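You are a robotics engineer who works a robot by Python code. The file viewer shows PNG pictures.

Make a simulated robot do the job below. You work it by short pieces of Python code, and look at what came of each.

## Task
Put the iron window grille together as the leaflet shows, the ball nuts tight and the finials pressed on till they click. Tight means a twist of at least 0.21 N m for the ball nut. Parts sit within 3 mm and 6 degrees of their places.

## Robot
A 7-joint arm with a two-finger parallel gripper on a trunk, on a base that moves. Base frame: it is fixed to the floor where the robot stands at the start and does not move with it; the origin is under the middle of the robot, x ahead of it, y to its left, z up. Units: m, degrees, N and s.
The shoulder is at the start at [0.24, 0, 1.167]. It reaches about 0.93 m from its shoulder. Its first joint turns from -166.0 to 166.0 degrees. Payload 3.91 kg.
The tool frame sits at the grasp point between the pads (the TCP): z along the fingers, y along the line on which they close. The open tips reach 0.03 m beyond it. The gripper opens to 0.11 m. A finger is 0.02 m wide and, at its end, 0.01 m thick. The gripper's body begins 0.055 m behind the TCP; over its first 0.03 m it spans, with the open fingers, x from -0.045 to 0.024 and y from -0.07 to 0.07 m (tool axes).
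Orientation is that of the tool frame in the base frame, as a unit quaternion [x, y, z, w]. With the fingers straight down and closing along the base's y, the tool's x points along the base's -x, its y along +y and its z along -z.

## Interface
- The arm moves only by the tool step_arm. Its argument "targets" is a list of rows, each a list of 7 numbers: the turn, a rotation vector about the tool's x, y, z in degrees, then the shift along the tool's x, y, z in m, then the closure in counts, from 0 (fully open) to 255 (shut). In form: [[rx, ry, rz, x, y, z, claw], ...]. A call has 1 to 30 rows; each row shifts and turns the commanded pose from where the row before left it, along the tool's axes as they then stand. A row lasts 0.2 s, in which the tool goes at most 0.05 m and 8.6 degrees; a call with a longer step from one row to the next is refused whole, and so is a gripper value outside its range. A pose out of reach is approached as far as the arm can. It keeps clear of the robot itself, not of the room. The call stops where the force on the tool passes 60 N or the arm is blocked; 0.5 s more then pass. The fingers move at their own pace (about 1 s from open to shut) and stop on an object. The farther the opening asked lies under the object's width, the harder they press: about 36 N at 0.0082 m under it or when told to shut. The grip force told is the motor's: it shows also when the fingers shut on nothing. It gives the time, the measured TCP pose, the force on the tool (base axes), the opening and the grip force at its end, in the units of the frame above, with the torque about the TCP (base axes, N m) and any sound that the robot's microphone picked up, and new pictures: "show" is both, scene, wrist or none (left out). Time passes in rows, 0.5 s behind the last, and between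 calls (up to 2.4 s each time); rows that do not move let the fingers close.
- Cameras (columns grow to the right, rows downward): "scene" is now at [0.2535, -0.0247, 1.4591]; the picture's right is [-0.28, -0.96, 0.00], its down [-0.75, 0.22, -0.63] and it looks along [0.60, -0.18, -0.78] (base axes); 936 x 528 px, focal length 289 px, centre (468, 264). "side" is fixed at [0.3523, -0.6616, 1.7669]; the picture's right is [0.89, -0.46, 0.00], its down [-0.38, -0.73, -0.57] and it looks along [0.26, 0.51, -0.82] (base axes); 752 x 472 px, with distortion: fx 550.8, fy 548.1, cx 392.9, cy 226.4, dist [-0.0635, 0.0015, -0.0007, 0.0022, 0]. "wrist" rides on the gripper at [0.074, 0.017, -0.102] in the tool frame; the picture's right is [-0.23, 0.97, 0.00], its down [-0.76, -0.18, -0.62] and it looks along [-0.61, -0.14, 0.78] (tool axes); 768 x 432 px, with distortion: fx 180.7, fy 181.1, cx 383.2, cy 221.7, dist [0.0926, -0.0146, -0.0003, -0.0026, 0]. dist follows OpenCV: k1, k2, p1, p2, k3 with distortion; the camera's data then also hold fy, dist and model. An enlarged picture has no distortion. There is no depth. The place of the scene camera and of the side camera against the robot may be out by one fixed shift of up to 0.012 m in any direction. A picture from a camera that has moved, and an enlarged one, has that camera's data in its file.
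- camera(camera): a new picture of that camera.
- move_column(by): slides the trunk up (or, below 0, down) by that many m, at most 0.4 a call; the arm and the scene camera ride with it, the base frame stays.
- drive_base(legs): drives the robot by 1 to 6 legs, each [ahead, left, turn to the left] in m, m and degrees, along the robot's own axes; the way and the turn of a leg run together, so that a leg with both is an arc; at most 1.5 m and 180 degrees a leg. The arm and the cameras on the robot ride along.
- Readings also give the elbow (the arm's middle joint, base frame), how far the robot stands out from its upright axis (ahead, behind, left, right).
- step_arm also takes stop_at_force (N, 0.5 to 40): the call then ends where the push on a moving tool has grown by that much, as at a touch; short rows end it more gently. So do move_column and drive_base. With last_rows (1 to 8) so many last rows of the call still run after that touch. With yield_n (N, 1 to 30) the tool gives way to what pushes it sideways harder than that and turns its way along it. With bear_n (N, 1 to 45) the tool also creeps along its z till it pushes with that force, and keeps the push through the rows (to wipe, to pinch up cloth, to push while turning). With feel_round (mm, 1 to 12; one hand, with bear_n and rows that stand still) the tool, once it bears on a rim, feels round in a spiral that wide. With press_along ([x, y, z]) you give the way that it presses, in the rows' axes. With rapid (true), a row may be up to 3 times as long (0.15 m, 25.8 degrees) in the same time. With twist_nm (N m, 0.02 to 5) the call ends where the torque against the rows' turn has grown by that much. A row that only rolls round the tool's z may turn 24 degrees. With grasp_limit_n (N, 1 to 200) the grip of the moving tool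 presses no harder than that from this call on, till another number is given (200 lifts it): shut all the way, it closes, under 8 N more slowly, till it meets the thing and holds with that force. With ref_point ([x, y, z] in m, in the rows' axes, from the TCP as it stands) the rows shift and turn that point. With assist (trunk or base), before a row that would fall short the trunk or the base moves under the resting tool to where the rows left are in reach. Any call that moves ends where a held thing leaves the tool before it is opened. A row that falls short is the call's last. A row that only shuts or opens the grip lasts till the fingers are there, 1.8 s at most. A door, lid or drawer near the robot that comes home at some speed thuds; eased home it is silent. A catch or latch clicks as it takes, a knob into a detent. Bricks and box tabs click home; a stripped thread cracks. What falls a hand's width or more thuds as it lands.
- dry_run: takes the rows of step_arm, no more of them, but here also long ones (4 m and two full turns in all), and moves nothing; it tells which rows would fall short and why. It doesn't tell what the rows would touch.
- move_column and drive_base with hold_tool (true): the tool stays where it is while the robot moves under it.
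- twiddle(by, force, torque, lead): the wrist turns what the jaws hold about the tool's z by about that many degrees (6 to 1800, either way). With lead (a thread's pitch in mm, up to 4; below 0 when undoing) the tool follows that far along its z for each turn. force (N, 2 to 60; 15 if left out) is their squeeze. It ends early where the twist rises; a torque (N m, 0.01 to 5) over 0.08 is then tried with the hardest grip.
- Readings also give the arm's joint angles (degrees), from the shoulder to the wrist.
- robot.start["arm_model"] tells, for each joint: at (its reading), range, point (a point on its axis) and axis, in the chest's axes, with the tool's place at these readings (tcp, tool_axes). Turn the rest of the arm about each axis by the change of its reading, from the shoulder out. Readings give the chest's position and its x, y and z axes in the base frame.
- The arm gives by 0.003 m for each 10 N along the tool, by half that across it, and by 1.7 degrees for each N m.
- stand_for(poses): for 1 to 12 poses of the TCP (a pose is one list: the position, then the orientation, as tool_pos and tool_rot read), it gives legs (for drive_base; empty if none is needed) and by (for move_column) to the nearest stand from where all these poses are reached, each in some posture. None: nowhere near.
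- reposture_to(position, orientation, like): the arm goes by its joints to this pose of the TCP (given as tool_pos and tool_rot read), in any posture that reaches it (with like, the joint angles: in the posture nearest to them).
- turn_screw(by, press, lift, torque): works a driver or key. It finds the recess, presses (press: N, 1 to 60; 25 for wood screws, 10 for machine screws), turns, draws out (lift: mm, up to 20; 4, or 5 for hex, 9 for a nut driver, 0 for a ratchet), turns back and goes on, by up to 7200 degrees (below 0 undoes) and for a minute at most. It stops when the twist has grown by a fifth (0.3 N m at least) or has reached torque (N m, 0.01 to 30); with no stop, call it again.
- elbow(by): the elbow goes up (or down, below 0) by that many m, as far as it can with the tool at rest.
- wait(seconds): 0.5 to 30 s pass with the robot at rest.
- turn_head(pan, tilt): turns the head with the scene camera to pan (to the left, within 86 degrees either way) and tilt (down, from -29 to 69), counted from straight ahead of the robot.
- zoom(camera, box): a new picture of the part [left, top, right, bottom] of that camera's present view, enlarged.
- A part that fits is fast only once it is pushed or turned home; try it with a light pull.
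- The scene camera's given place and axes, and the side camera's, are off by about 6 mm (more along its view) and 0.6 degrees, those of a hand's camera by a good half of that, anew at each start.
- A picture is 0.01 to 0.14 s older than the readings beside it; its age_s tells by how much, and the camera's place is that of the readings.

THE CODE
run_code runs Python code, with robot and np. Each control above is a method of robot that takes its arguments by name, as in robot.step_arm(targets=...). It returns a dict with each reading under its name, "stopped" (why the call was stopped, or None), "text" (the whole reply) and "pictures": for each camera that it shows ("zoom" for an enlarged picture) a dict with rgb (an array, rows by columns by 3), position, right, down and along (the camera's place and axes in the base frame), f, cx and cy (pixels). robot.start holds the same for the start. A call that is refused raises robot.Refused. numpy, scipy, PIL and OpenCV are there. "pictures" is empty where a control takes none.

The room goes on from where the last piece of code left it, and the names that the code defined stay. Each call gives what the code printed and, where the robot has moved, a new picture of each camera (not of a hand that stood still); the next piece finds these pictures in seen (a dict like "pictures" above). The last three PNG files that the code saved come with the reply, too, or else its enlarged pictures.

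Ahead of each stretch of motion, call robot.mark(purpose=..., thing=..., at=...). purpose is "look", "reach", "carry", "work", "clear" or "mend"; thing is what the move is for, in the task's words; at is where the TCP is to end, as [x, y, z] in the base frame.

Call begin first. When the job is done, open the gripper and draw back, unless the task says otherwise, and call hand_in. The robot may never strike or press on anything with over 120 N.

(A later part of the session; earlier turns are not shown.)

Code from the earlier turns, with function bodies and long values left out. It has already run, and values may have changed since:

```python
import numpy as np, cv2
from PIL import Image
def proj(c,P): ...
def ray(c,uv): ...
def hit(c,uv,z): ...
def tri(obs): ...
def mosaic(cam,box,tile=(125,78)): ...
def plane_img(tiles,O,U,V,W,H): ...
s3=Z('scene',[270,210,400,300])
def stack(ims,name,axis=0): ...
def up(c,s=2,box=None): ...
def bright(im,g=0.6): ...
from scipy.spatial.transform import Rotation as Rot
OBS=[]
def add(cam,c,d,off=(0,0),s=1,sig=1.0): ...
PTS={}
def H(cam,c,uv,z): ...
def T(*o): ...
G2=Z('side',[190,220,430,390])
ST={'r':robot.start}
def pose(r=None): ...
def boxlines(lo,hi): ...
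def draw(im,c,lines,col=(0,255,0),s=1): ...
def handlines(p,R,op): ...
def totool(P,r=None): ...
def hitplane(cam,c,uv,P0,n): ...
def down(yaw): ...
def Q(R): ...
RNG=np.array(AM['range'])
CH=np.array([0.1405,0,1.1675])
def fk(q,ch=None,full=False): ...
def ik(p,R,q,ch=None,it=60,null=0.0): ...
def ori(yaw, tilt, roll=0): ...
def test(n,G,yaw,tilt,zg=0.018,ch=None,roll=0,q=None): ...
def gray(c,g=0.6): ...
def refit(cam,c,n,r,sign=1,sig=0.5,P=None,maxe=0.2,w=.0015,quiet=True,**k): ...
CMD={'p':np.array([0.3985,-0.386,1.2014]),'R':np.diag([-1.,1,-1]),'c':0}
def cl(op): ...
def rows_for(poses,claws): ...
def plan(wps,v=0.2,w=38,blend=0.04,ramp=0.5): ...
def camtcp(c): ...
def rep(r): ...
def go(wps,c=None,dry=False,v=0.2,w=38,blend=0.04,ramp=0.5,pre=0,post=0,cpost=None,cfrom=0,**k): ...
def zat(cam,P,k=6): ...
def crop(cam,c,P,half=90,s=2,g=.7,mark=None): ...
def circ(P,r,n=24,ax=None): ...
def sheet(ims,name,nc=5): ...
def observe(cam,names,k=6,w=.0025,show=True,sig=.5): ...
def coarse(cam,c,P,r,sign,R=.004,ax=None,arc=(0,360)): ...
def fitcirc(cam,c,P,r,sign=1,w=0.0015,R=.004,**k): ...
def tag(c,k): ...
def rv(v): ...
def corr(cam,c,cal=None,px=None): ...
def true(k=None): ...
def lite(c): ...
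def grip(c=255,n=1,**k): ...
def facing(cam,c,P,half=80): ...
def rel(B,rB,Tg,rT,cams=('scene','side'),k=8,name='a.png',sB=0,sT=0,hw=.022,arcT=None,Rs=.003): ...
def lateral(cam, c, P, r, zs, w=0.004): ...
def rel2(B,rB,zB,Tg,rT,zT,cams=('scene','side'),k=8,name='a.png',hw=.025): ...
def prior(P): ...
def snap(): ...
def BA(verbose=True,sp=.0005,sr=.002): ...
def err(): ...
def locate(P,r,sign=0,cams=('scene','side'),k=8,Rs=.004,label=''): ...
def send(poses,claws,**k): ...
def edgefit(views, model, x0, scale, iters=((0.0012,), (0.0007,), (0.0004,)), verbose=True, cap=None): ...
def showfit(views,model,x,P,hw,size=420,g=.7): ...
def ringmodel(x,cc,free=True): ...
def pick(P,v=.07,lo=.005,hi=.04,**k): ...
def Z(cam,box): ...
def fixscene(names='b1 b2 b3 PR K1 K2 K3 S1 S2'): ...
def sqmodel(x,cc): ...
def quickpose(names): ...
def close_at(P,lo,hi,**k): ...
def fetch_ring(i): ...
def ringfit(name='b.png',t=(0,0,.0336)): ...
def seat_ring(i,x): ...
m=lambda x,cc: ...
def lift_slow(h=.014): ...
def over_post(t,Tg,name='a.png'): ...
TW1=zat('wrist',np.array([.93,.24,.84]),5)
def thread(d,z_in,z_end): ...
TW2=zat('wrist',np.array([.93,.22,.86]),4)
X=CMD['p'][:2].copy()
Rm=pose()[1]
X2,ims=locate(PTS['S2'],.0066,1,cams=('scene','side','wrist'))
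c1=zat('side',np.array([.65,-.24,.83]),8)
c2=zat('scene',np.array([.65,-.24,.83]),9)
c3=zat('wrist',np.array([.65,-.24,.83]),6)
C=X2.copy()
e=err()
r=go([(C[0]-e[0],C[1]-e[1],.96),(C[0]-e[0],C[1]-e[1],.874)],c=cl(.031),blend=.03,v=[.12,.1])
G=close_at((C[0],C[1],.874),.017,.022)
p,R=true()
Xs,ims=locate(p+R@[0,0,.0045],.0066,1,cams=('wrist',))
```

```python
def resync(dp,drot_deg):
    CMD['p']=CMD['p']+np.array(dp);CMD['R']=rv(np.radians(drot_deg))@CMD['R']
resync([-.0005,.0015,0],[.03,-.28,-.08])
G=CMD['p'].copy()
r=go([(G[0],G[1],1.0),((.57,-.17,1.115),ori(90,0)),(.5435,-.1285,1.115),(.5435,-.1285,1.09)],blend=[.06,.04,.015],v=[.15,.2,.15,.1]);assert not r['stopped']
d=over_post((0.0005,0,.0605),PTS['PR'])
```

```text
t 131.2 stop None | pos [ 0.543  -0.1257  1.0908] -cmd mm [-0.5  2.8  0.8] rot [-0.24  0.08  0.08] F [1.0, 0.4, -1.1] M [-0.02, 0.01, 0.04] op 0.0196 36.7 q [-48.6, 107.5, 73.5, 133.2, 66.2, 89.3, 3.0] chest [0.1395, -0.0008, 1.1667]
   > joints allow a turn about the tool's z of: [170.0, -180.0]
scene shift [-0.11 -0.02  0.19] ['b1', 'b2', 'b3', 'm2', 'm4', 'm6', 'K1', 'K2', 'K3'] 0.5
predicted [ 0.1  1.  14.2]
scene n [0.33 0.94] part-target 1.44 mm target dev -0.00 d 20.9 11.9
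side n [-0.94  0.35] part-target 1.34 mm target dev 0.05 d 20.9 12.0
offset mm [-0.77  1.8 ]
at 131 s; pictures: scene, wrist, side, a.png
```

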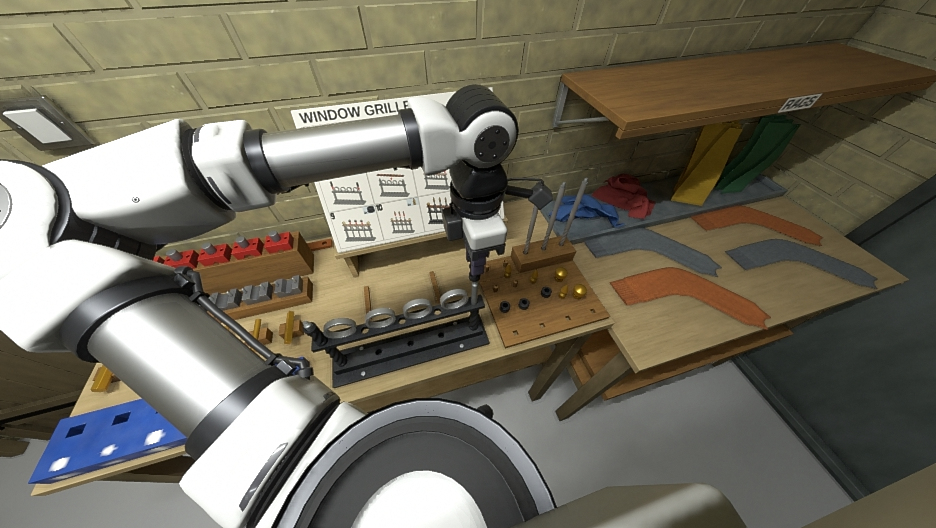

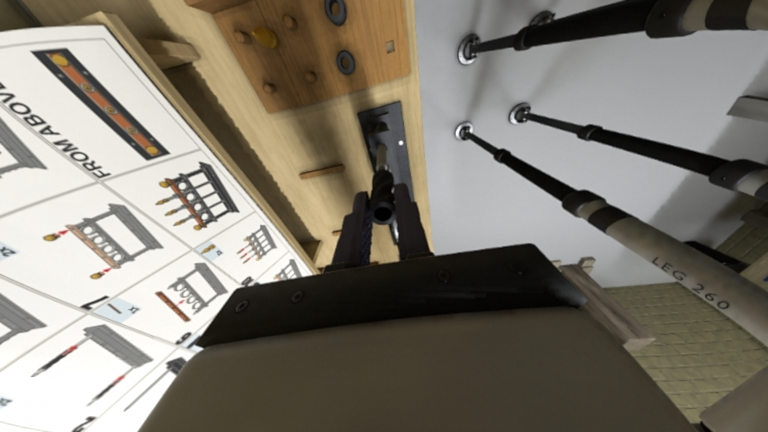

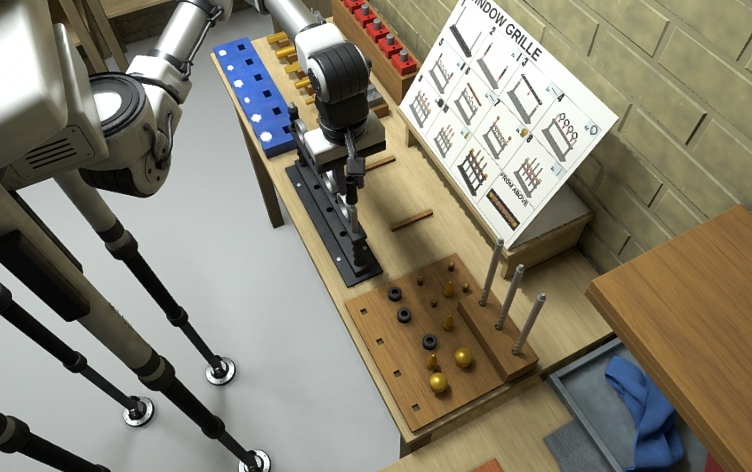

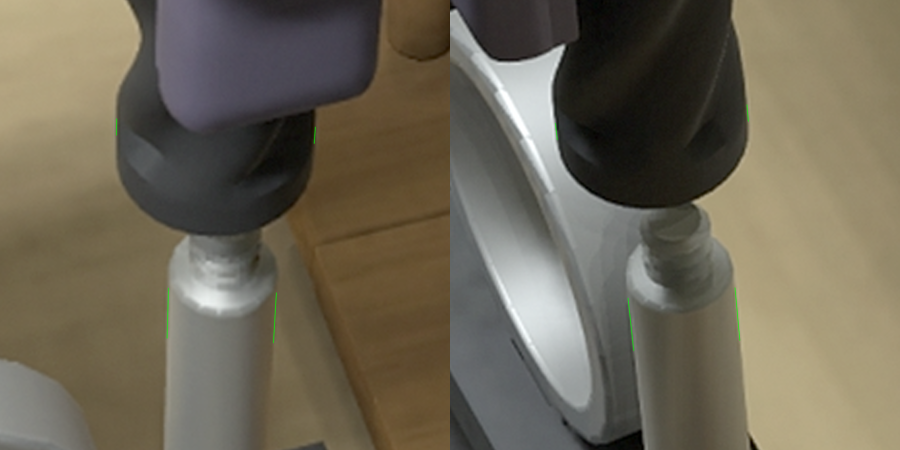

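```python
r=thread(np.array([-.0007,.0016]),1.059,1.002)
snap();fixscene('b1 b2 b3 m2 m4 K1 K2 K3')
TS1=zat('scene',np.array([.93,.22,.84]),8);TD1=zat('side',np.array([.87,.25,.92]),6)
Image.fromarray(up({'rgb':bright(TS1['rgb'],.8)},1.5)).save('a.png');Image.fromarray(up({'rgb':bright(TW2['rgb'],.8)},2)).save('b.png');Image.fromarray(up({'rgb':bright(TD1['rgb'],.8)},1.5)).save('c.png')
```

```text
t 133.3 stop None | pos [ 0.5425 -0.1286  1.0587] -cmd mm [-1.7  1.5 -0.3] rot [-0.24  0.08  0.08] F [-0.5, -0.2, -0.4] M [-0.02, -0.03, 0.0] op 0.0196 36.2 q [-47.7, 106.0, 78.4, 134.8, 70.6, 86.5, 1.9] chest [0.1395, -0.0008, 1.1667]
   > joints allow a turn about the tool's z of: [170.0, -180.0]
t 135.0 stop None | pos [ 0.5418 -0.1282  1.0082] -cmd mm [-2.4  1.9  1.2] rot [-0.08 -0.08  0.  ] F [2.3, 3.6, 0.2] M [0.04, -0.01, 0.05] op 0.0196 36.3 q [-46.5, 103.4, 86.5, 136.7, 78.4, 82.6, 0.2] chest [0.1395, -0.0005, 1.1667]
   > joints allow a turn about the tool's z of: [170.0, -170.0]
t 136.3 stop stopped in row 4: the force on the tool changed by as much as was asked; the commanded pose now lies on the row's line, as far along as the tool got | pos [ 0.5423 -0.1287  1.0028] -cmd mm [-1.9  1.4  0.2] rot [-0.16  0.    0.  ] F [-0.9, -0.5, 0.6] M [-0.03, -0.02, 0.0] op 0.0196 36.2 q [-46.5, 103.0, 87.3, 136.9, 79.2, 82.1, 0.2] chest [0.1394, -0.0008, 1.1667]
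   > joints allow a turn about the tool's z of: [170.0, -170.0]
   > stopped in row 4: the force on the tool changed by as much as was asked; the commanded pose now lies on the row's line, as far along as the tool got
scene shift [-0.09 -0.02  0.16] ['b1', 'b2', 'b3', 'm2', 'm4', 'K1', 'K2', 'K3'] 0.4
at 136 s; pictures: scene, wrist, side, a.png, b.png, c.png
```

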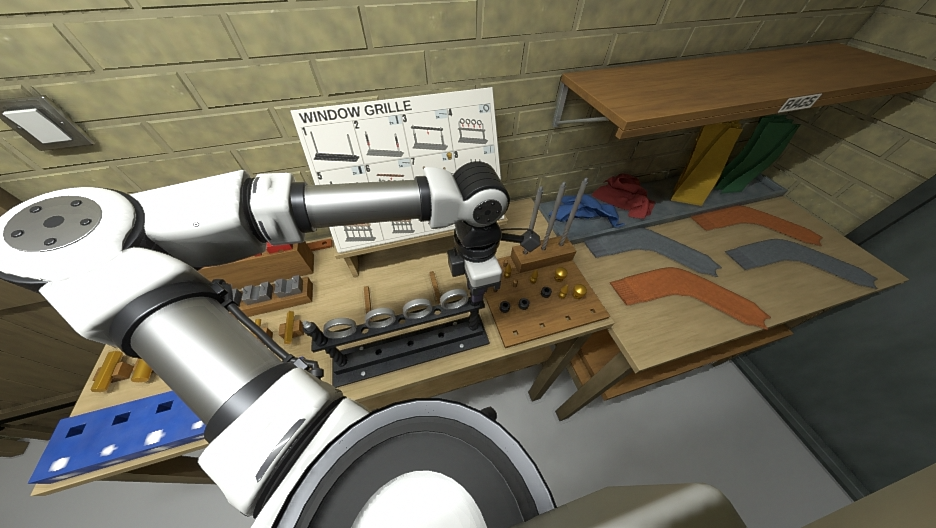

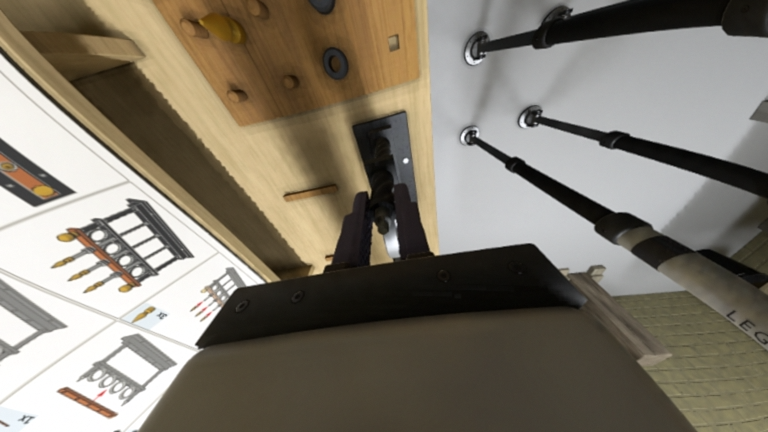

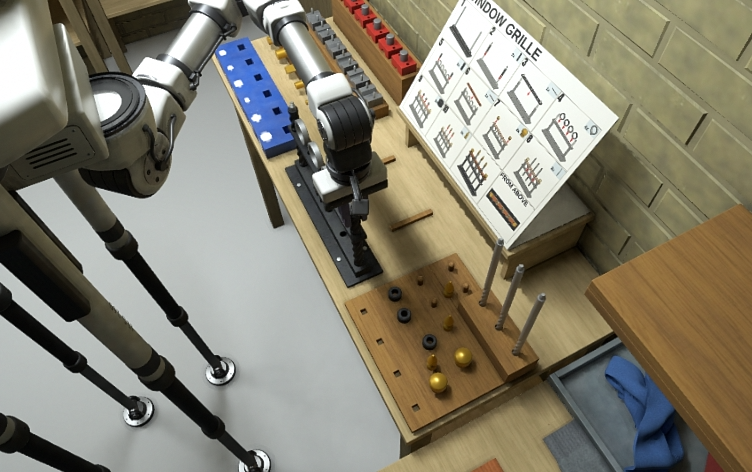

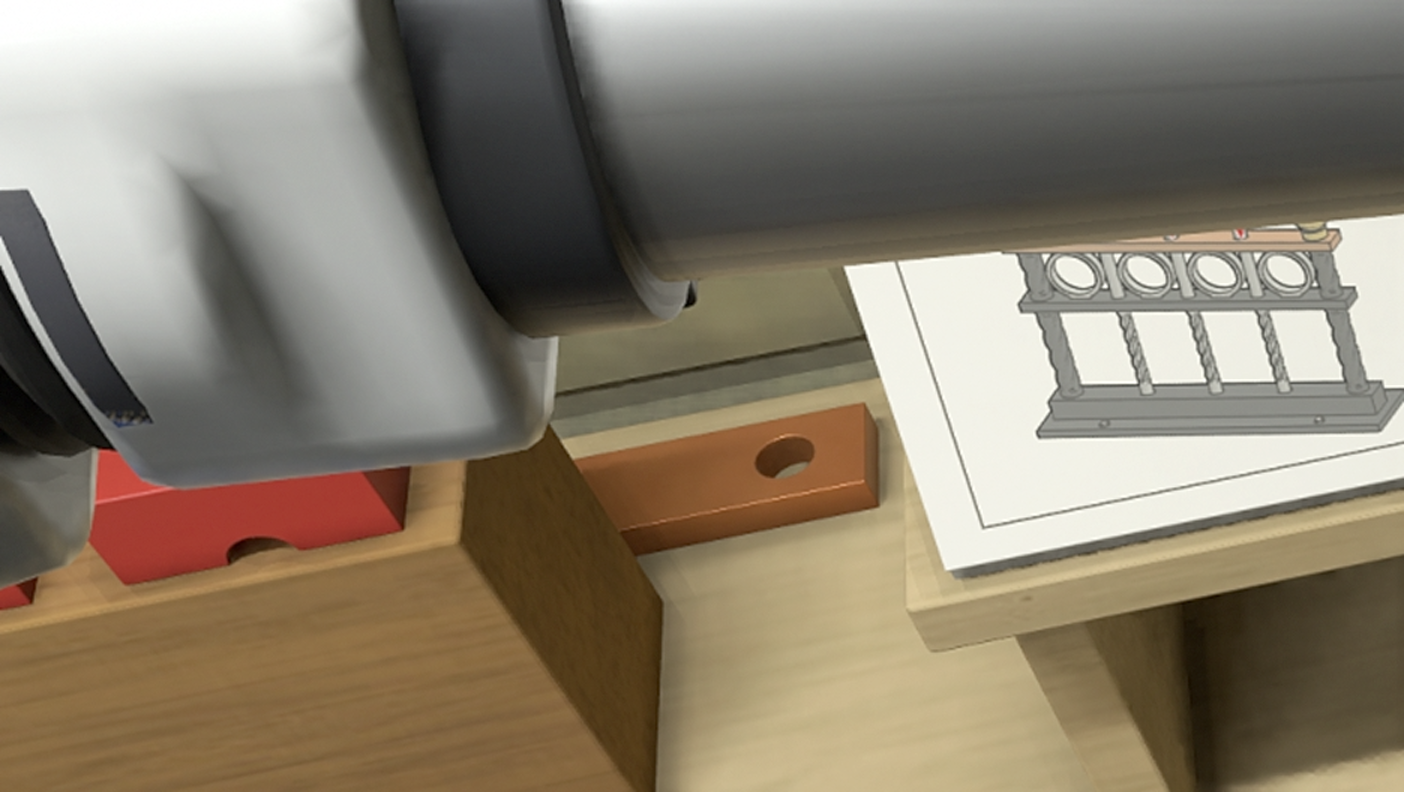

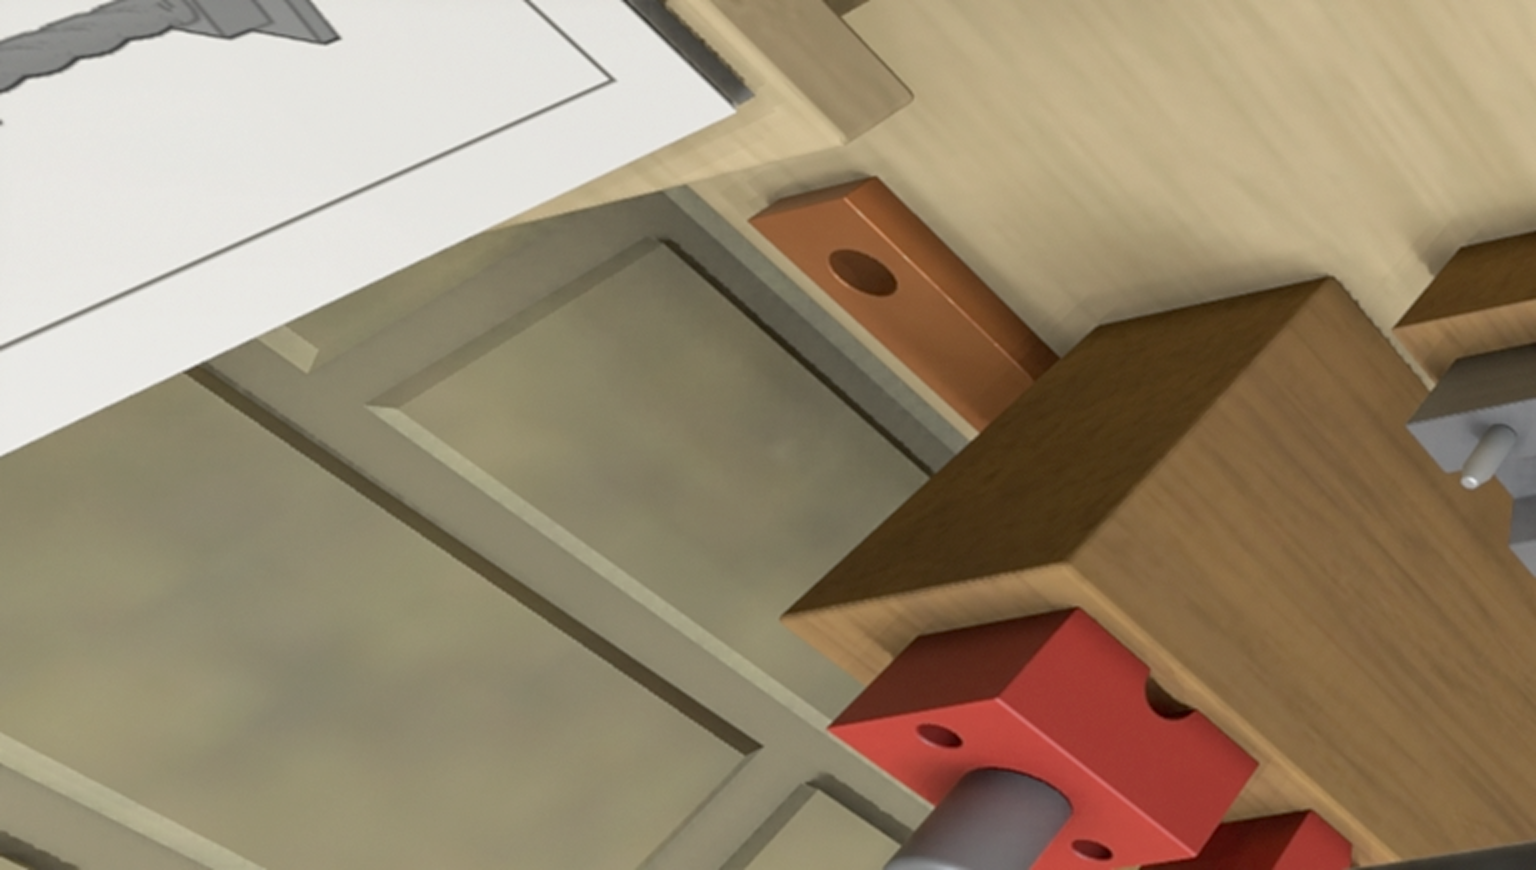

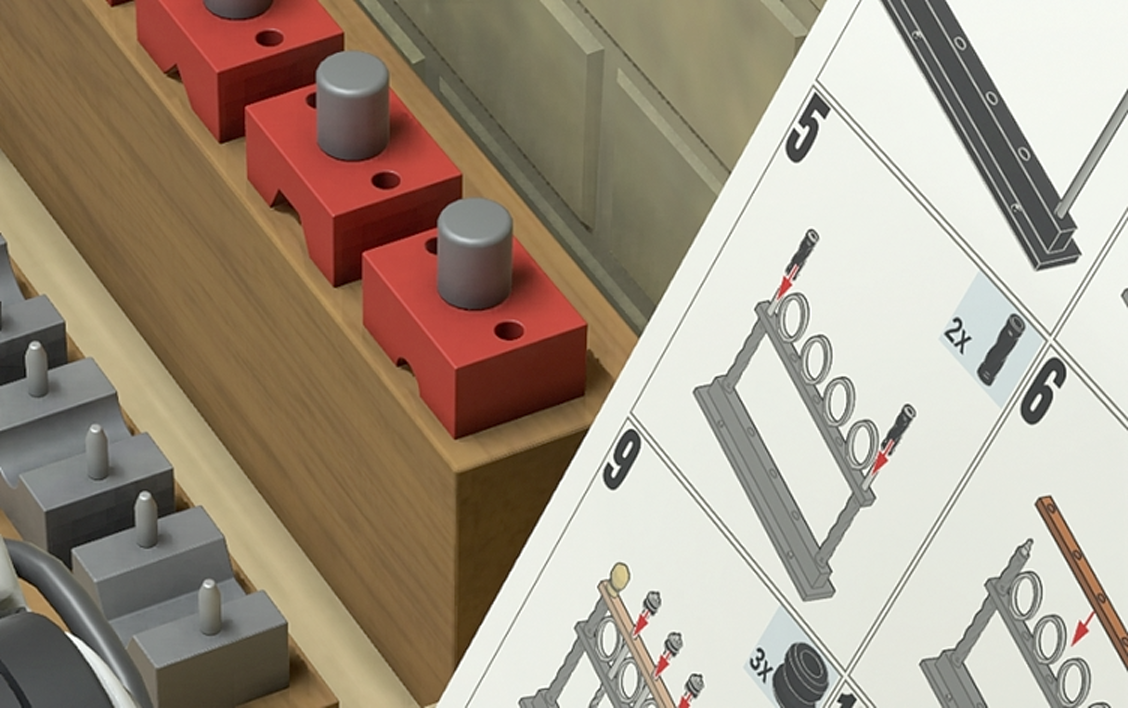

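```python
def T3(**o):
    S={'ts':('scene',TS1,1.5),'w1':('wrist',TW1,2),'w2':('wrist',TW2,2),'d':('side',TD1,1.5),'s3':('scene',s3,1)}
    P,e=T(*[(S[k][0],S[k][1],np.array(v)/S[k][2]) for k,v in o.items()]);return P.round(4),e
print('rail far top corner',T3(ts=(865,403),w1=(599,218),w2=(749,219)))
print('rail near top corner',T3(ts=(866,479),w1=(700,194),w2=(845,195)))
print('rail near bottom corner',T3(ts=(879,505),w1=(725,176),w2=(876,177)))
print('hole',T3(ts=(785,457),w1=(709,278),w2=(862,272)))
print('rack front top',T3(ts=(462,542),w1=(963,532),w2=(1069,564),d=(456,471)))
print('rack back top',T3(w1=(671,591),w2=(780,616),s3=(258,127)))
print('rack back bottom',T3(ts=(663,600),w1=(940,342),w2=(1098,325)))
print('red top front',T3(w1=(905,653),w2=(1000,700),d=(456,368)))
print('red top back',T3(w1=(732,687),w2=(829,726),d=(586,322)))
print('pin top',T3(w1=(843,838),d=(475,226)))
print('shelf corner',T3(ts=(906,608),w1=(841,50),w2=(845,143)))
print('shelf corner low',T3(ts=(931,651),w2=(913,97)))
print('leaflet corner',T3(ts=(947,571),w1=(760,10),w2=(736,108)))
print('brick',T3(w1=(285,381),w2=(396,407),s3=(403,48)),T3(w1=(260,378),w2=(368,405),s3=(407,41)))
print('brick',T3(w1=(596,763),w2=(747,753),d=(585,55)),T3(w1=(607,763),w2=(761,746),d=(603,52)))
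print('bench back',H('wrist',TW1,(600/2,255/2),.8015),H('wrist',TW1,(780/2,465/2),.8015))
print('rail edges',H('wrist',TW1,(808/2,459/2),.8115),H('wrist',TW1,(874/2,400/2),.8115))
```

```text
rail far top corner (array([0.951 , 0.1935, 0.8086]), [0.0002, 0.0005, 0.0004])
rail near top corner (array([0.9267, 0.1942, 0.806 ]), [0.0004, 0.0007, 0.0006])
rail near bottom corner (array([0.9247, 0.1938, 0.7987]), [0.0002, 0.0004, 0.0002])
hole (array([0.9368, 0.2121, 0.8095]), [0.0001, 0.0005, 0.0006])
rack front top (array([0.8341, 0.243 , 0.9001]), [0.0009, 0.0008, 0.0002, 0.0002])
rack back top (array([0.9015, 0.2422, 0.9009]), [0.0007, 0.0005, 0.0002])
rack back bottom (array([0.9057, 0.2438, 0.7996]), [0.0006, 0.0007, 0.0003])
red top front (array([0.8395, 0.2539, 0.9244]), [0.0002, 0.0002, 0.0001])
red top back (array([0.8783, 0.2534, 0.9247]), [0.0003, 0.0007, 0.0005])
pin top (array([0.8579, 0.2786, 0.9462]), [0.0003, 0.0003])
shelf corner (array([0.7714, 0.1475, 0.9188]), [0.0001, 0.0004, 0.0004])
shelf corner low (array([0.7694, 0.1466, 0.9073]), [0.0002, 0.0002])
leaflet corner (array([0.7732, 0.1377, 0.9251]), [0.0002, 0.0006, 0.0006])
brick (array([0.9736, 0.1922, 0.8719]), [0.0008, 0.0003, 0.0007]) (array([0.9775, 0.1902, 0.8724]), [0.001, 0.0003, 0.0008])
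brick (array([0.8804, 0.2554, 0.9603]), [0.0115, 0.0259, 0.0367]) (array([0.8882, 0.2601, 0.9544]), [0.012, 0.0263, 0.0377])
bench back [0.9657 0.204  0.8015] [0.9679 0.2659 0.8015]
rail edges [0.9486 0.2615 0.8115] [0.9204 0.2501 0.8115]
at 136 s; pictures: none, as the robot has not moved
```

```python
quickpose('K1 K2 K3');p,R=true()
def hl(p,R): 
    L=boxlines((-.021,-.057,-.078),(.021,.057,-.058))+boxlines((-.045,-.025,-.12),(-.021,.025,-.07))+boxlines((.06,0,-.125),(.095,.035,-.09))
    return [(p+R@a,p+R@b) for a,b in L]
HS=zat('scene',p+R@[.02,0,-.08],6);HD=zat('side',p+R@[.02,0,-.08],5)
Image.fromarray(draw(up({'rgb':bright(HS['rgb'],.6)},1.6),corr('scene',HS),hl(p,R),s=1.6)).save('a.png')
Image.fromarray(draw(up({'rgb':bright(HD['rgb'],.6)},2),corr('side',HD),hl(p,R),s=2)).save('b.png')
p0,R0_=true(0);Image.fromarray(draw(up({'rgb':bright(G2['rgb'],.5)},2),corr('side',G2),hl(p0,R0_),s=2)).save('c.png')
```

```text
hand err mm [-0.5  0.7  0.1] [-0.13 -0.01 -0.04] prior [-0.3  0.6  0.1] ['K1'] 0.1
at 136 s; pictures: a.png, b.png, c.png
```

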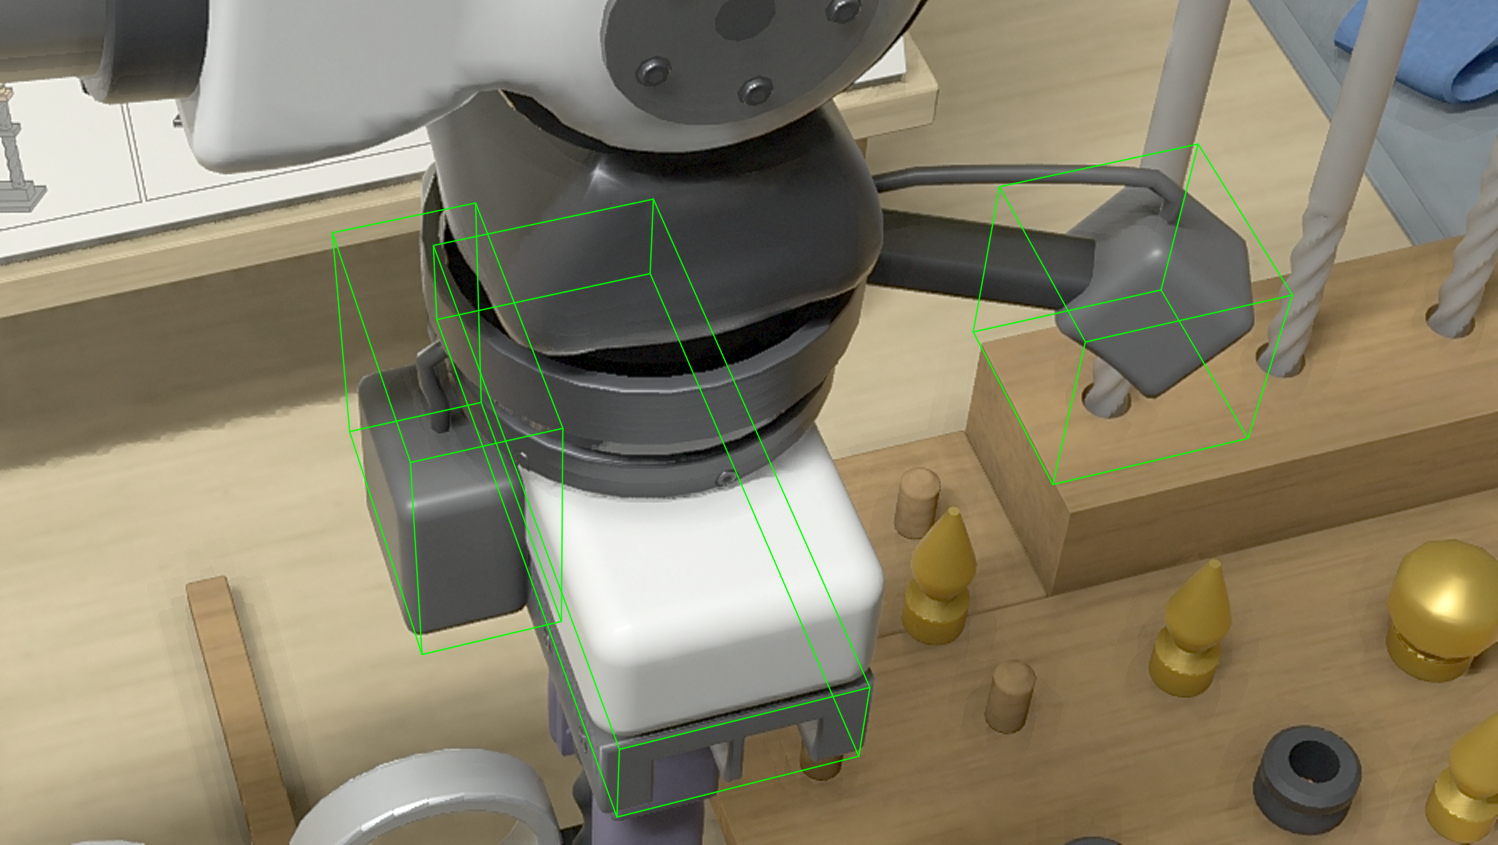

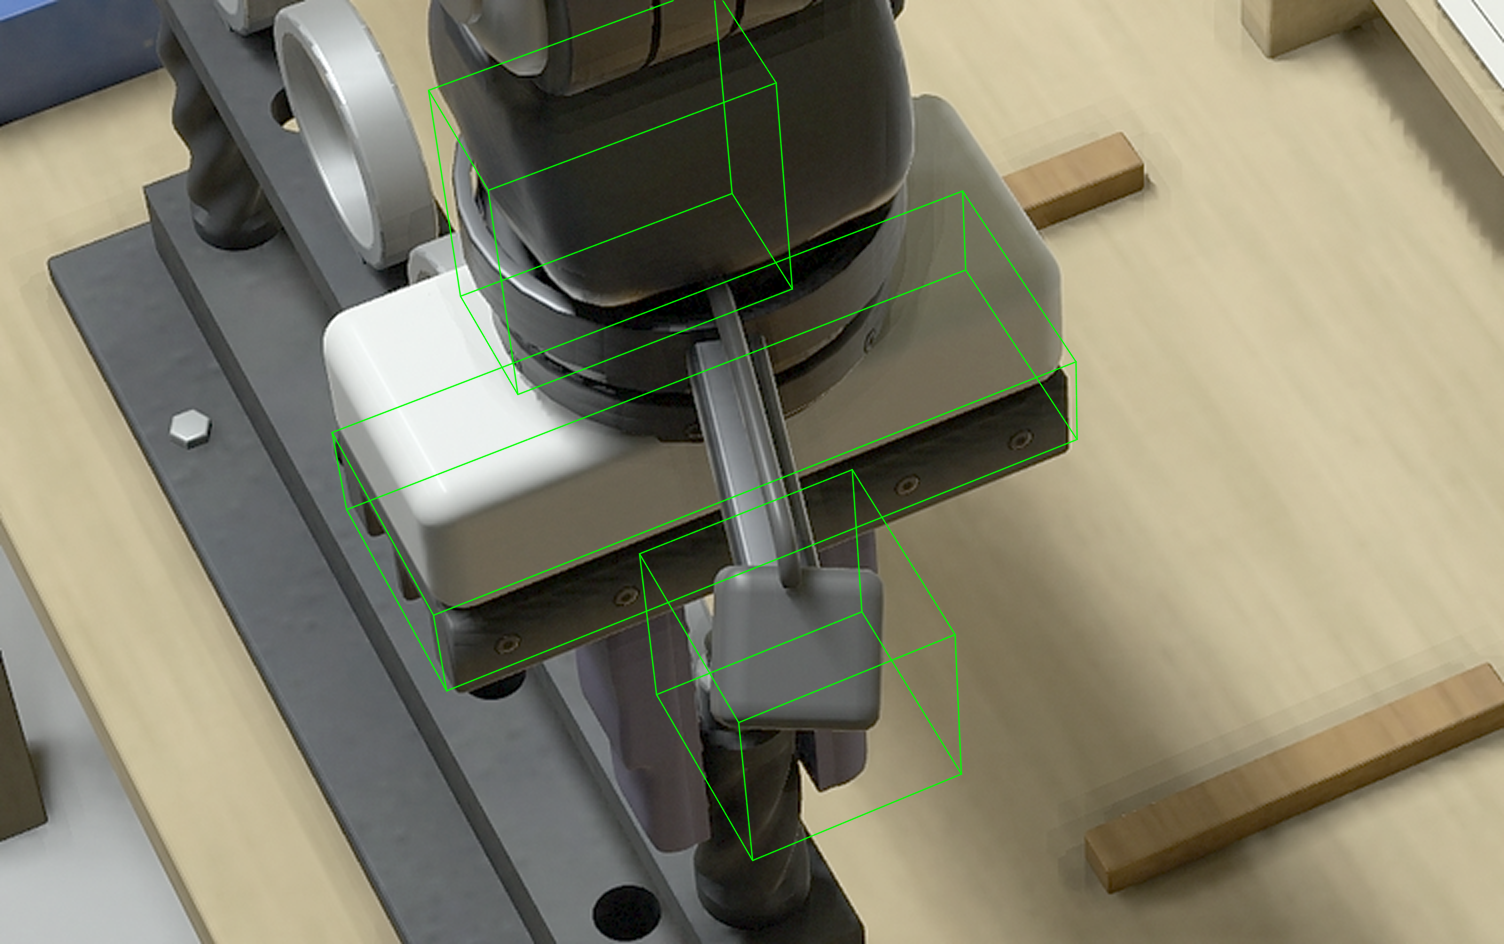

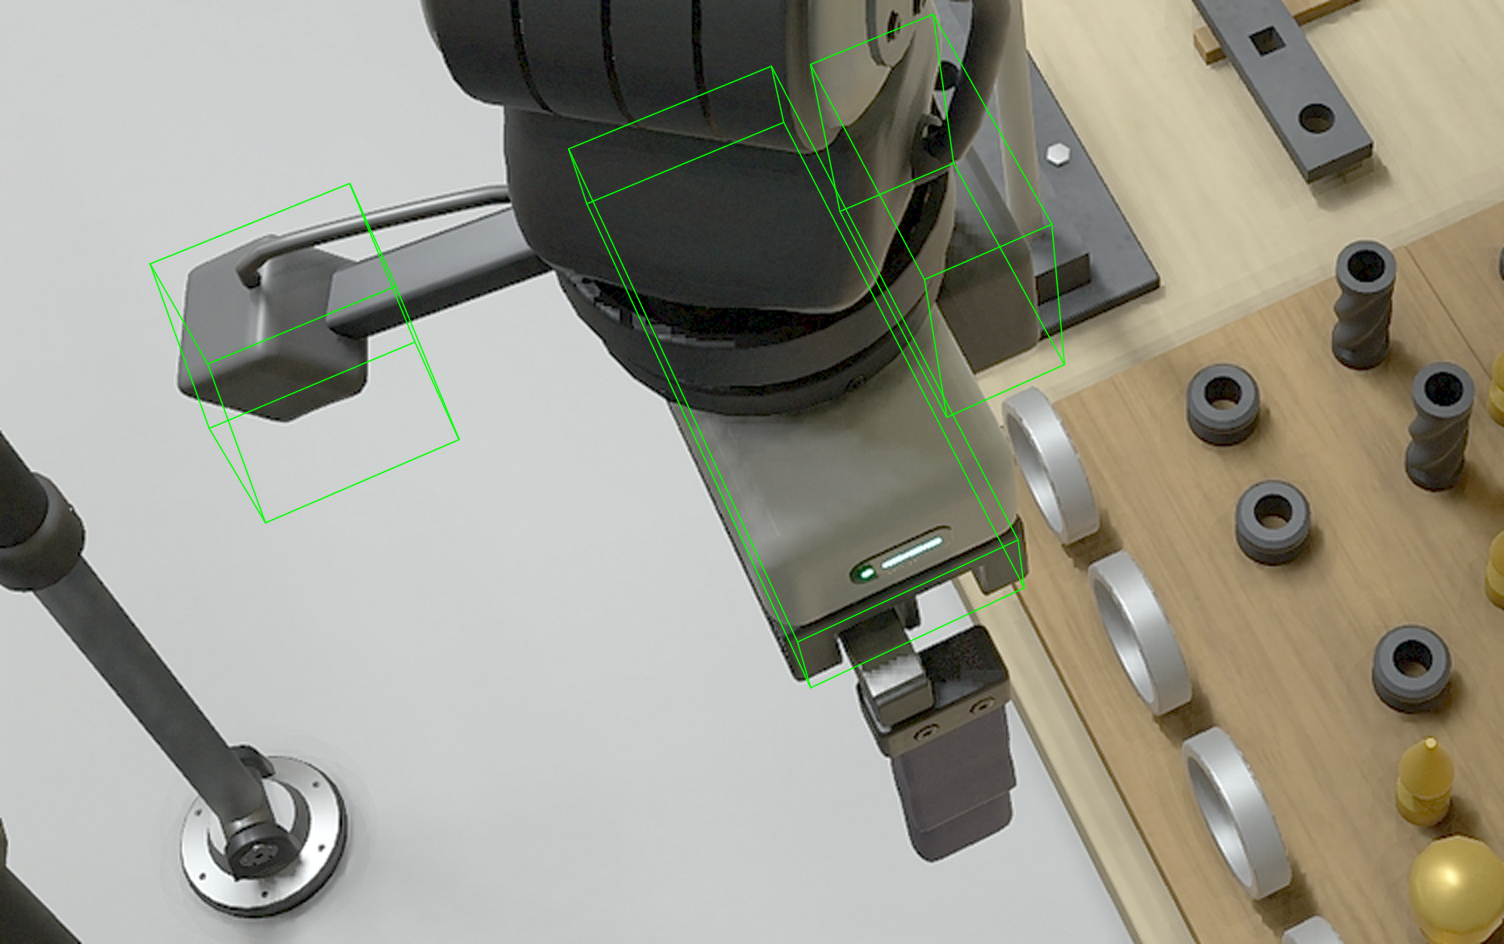

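```python
def Rx(a): return rv(np.radians([a,0,0]))
def Ry(a): return rv(np.radians([0,a,0]))
def Rz(a): return rv(np.radians([0,0,a]))
def chain(ps,ch,q,label=''):
    print('--',label)
    for n,G,R in ps:
        p=np.array(G)-R[:,2]*.023;q,e=ik(p,R,q,ch,null=.15);m=np.minimum(q-RNG[:,0],RNG[:,1]-q).min()
        print('%-10s err %.4f margin %3.0f'%(n,e,m),q.round(0),'elbow',fk(q,ch,True)[2][3].round(2))
    return q
qn=np.array(ST['r']['joint angles'])
for st in ([0,0],[.06,.18]):
    ch=CH+[st[0],st[1],0]
    ps=[('y150',(.62,.05,1.08),ori(150,0)),('y210',(.72,.15,1.08),ori(210,0)),('y270',(.82,.21,1.05),ori(270,0)),('grasp',(.921,.213,.806),Ry(-4)@ori(270,0)),('H lift',(.92,.213,.98),Ry(-4)@ori(270,0)),('V lift',(.92,.213,1.2),Ry(-4)@ori(270,0)),
        ('t30',(.92,.213,.96),Rx(-30)@Ry(-4)@ori(270,0)),('t60',(.92,.213,1.07),Rx(-60)@Ry(-4)@ori(270,0)),('t60up',(.92,.213,1.22),Rx(-60)@Ry(-4)@ori(270,0)),('t90',(.92,.2,1.12),Rx(-90)@ori(270,0)),('t90 out',(.70,.18,1.12),Rx(-90)@ori(270,0)),('t60 lay',(.68,.03,1.08),Rx(-60)@ori(270,0)),('t30 lay',(.68,-.08,.97),Rx(-30)@ori(270,0)),('lay',(.68,-.11,.82),ori(270,0))]
    chain(ps,ch,qn,str(st))
```

```text
-- [0, 0]
y150       err 0.0000 margin  20 [-72. 104.  74. 123.  70.  95. -24.] elbow [0.38 0.32 1.26]
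y210       err 0.0000 margin  19 [-69. 104.  81.  99.  75.  96. -62.] elbow [0.4  0.31 1.26]
y270       err 0.0000 margin  21 [ -56.  102.   89.   71.   79.   94. -106.] elbow [0.47 0.27 1.24]
grasp      err 0.0000 margin  31 [-34.  80.  94.  33.  93.  75. -89.] elbow [0.55 0.17 1.1 ]
H lift     err 0.0000 margin  26 [-39.  93.  90.  42.  88.  89. -93.] elbow [0.54 0.2  1.19]
V lift     err 0.0203 margin  10 [-28. 111.  89.  20.  83. 105. -83.] elbow [0.55 0.13 1.3 ]
t30        err 0.0159 margin   4 [-29.  89.  80.   6.  71.  97. -70.] elbow [0.57 0.14 1.17]
t60        err 0.0565 margin   4 [-35.  91.  59.   6.  59. 111. -77.] elbow [0.55 0.18 1.19]
t60up      err 0.0876 margin   2 [-39. 103.  36.   6.  76. 113. -88.] elbow [0.52 0.2  1.28]
t90        err 0.1038 margin   1 [-40.  85.  14.   6.  77. 114. -89.] elbow [0.52 0.23 1.17]
t90 out    err 0.1801 margin   0 [-32.  85.  93.   2.  -0. 115. -84.] elbow [0.56 0.16 1.13]
t60 lay    err 0.9202 margin   0 [ 71.  57.  89.   2.  -2. 115. -79.] elbow [ 0.3  -0.3   0.97]
t30 lay    err 0.4223 margin   0 [  35.   84. -147.    2.  -34.  115. -161.] elbow [ 0.54 -0.19  1.1 ]
lay        err 0.7116 margin   0 [ -15.   21. -146.    2.  -12.  115. -115.] elbow [0.33 0.05 0.82]
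-- [0.06, 0.18]
y150       err 0.0000 margin  18 [-46. 104.  72. 129.  68.  95. -57.] elbow [0.57 0.41 1.26]
y210       err 0.0000 margin  19 [-56. 104.  77. 116.  72.  96. -92.] elbow [0.52 0.45 1.26]
y270       err 0.0000 margin  21 [ -53.  103.   85.   97.   77.   93. -135.] elbow [0.54 0.44 1.25]
grasp      err 0.0000 margin  39 [ -40.   80.   98.   73.   99.   76. -125.] elbow [0.59 0.38 1.1 ]
H lift     err 0.0000 margin  27 [ -42.   95.   90.   77.   88.   88. -126.] elbow [0.59 0.39 1.2 ]
V lift     err 0.0000 margin  11 [ -36.  112.   82.   60.   76.  104. -118.] elbow [0.59 0.35 1.31]
t30        err 0.0000 margin  35 [ -50.   84.   83.   73.   72.   80. -112.] elbow [0.56 0.43 1.13]
t60        err 0.0000 margin  32 [ -52.   81.   73.   65.   48.   83. -105.] elbow [0.55 0.44 1.12]
t60up      err 0.0000 margin  25 [ -48.   94.   67.   57.   41.   90. -112.] elbow [0.57 0.42 1.21]
t90        err 0.0000 margin  28 [-47.  74.  67.  56.  27.  87. -99.] elbow [0.56 0.42 1.08]
t90 out    err 0.0000 margin  35 [ -84.   63.   78.  112.   30.   71. -111.] elbow [0.37 0.5  1.01]
t60 lay    err 0.0000 margin  20 [ -70.   86.   83.  127.   51.   49. -134.] elbow [0.45 0.51 1.14]
t30 lay    err 0.0000 margin   4 [ -39.  105.   99.  123.   75.   45. -168.] elbow [0.59 0.37 1.26]
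lay        err 0.0000 margin   0 [   8.  121.  144.  105.   59.   36. -172.] elbow [0.62 0.11 1.33]
at 136 s; pictures: none, as the robot has not moved
```

```python
X=CMD['p'][:2].copy()
robot.mark(purpose='clear',thing='second short sleeve',at=[*X,1.07]);grip(cl(.034))
robot.mark(purpose='reach',thing='top rail',at=[.921,.213,.83])
r=go([(*X,1.075),((.59,-.08,1.10),ori(150,0))],blend=.02,v=[.15,.15],w=40);assert not r['stopped']
before=(CMD['p'].copy(),CMD['R'].copy(),r['robot x, y, heading'])
r=robot.drive_base(legs=[[.06,.18,0]]);print(r['text'])
```

```text
t 137.1 stop None | pos [ 0.5422 -0.1287  1.0028] -cmd mm [-2.   1.4  0.2] rot [-0.16  0.    0.  ] F [-0.4, -1.1, 0.5] M [0.0, 0.01, 0.0] op 0.0336 0.0 q [-46.6, 103.0, 87.3, 136.9, 79.2, 82.1, 0.2] chest [0.1395, -0.0008, 1.1667]
   > mean force: [0.11, -0.16, 0.3]
   > joints allow a turn about the tool's z of: [170.0, -170.0]
t 140.0 stop None | pos [ 0.5874 -0.0785  1.1014] -cmd mm [-2.6  1.5  1.4] rot [-0.25 -0.05  0.23] F [-0.2, -1.0, -0.5] M [0.02, -0.03, 0.0] op 0.0336 0.1 q [-55.5, 108.2, 74.3, 127.2, 66.1, 90.7, -44.6] chest [0.1399, 0.0002, 1.1664]
   > joints allow a turn about the tool's z of: [220.0, -130.0]
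t: 142.1
tool_pos: [0.6483, 0.0984, 1.1022]
tool_rot: [0.966, -0.259, 0.0, 0.001]
ft_force: [-0.3, -0.2, -0.1]
moment: [0.05, -0.02, 0.0]
opening: 0.0336
finger_force: 0.1
joint angles: [-55.5, 108.2, 74.4, 127.2, 66.1, 90.7, -44.5]
elbow: [0.5193, 0.4375, 1.2839]
trunk travel left (down, up): [-0.68, 0.002]
robot x, y, heading: [0.061, 0.1801, -0.3]
stands out: [0.668, 0.34, 0.34, 0.34]
chest position: [0.2009, 0.1785, 1.1658]
chest axes: [[1.0, -0.0013, 0.0002], [0.0013, 1.0, 0.0005], [-0.0002, -0.0005, 1.0]]
head pan, tilt: [-16.5, 51.2]
at 142 s; pictures: scene, wrist, side
```

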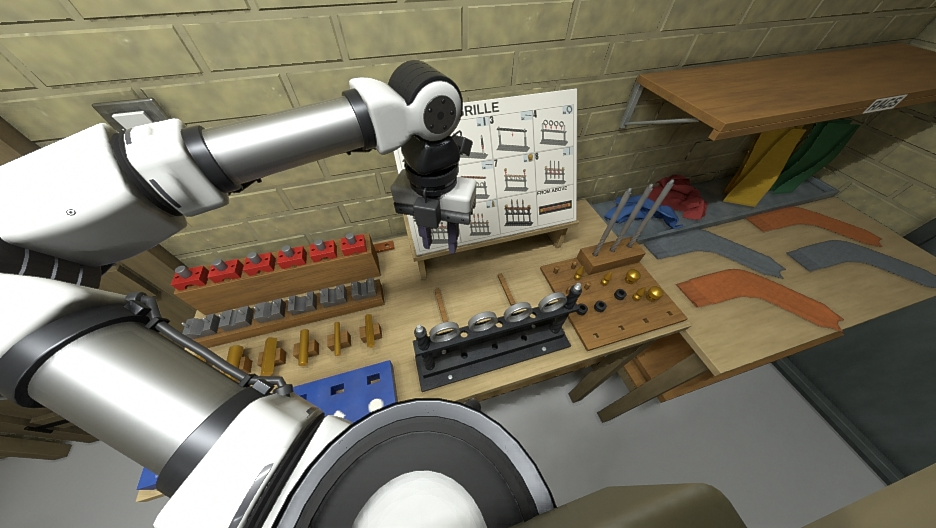

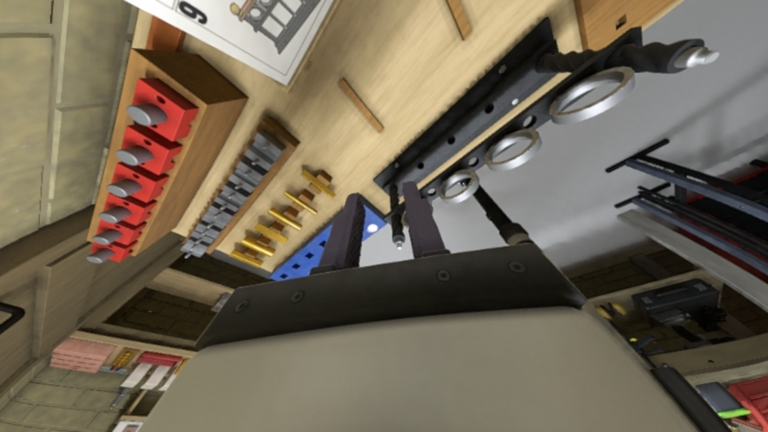

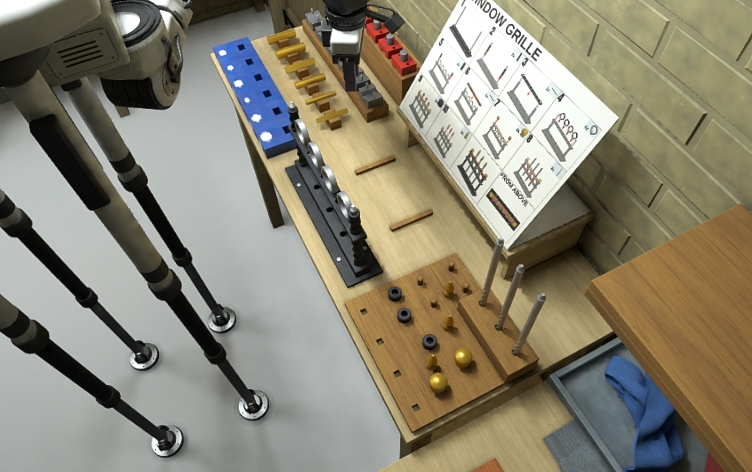

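```python
ST['r']=r;CMD['p']=before[0]+np.array([.061,.178,0]);CMD['R']=Rz(.07)@before[1]
snap();quickpose('b1 b2 b3 PL PR m2 m4 m6');fixscene('b1 b2 b3 PL PR K2 K3 m2 m4')
RG=Ry(-4)@ori(270,0)
def tcp_for(G,R,zg=.023): return np.array(G)-R[:,2]*zg
go([((.76,.20,1.09),ori(230,0)),((.90,.213,1.05),RG),(.915,.213,.90),(.9195,.213,.83)],dry=True)
c=zat('scene',np.array([.93,.22,.84]),7);Image.fromarray(up({'rgb':bright(c['rgb'],.8)},1.5)).save('a.png');TS2=c
print(fitcirc('scene',c,np.array([.9355,.2115,.8105]),.0069,0))
```

```text
hand err mm [-1.5 -0.2  1.2] [-0.1   0.01 -0.05] prior [-0.9 -1.2  1.8] ['b1', 'b2', 'b3', 'PL', 'PR', 'm2', 'm4', 'm6'] 0.5
scene shift [ 0.04 -0.01 -0.06] ['b1', 'b2', 'b3', 'PL', 'PR', 'K2', 'K3', 'm2', 'm4'] 0.8
24 every row is in reach
(array([0.9352, 0.2114, 0.8105]), np.float64(0.006889618395938493), 0.10648712794746325, array([503.5165, 299.5635]))
at 142 s; pictures: scene, wrist, side, a.png
```

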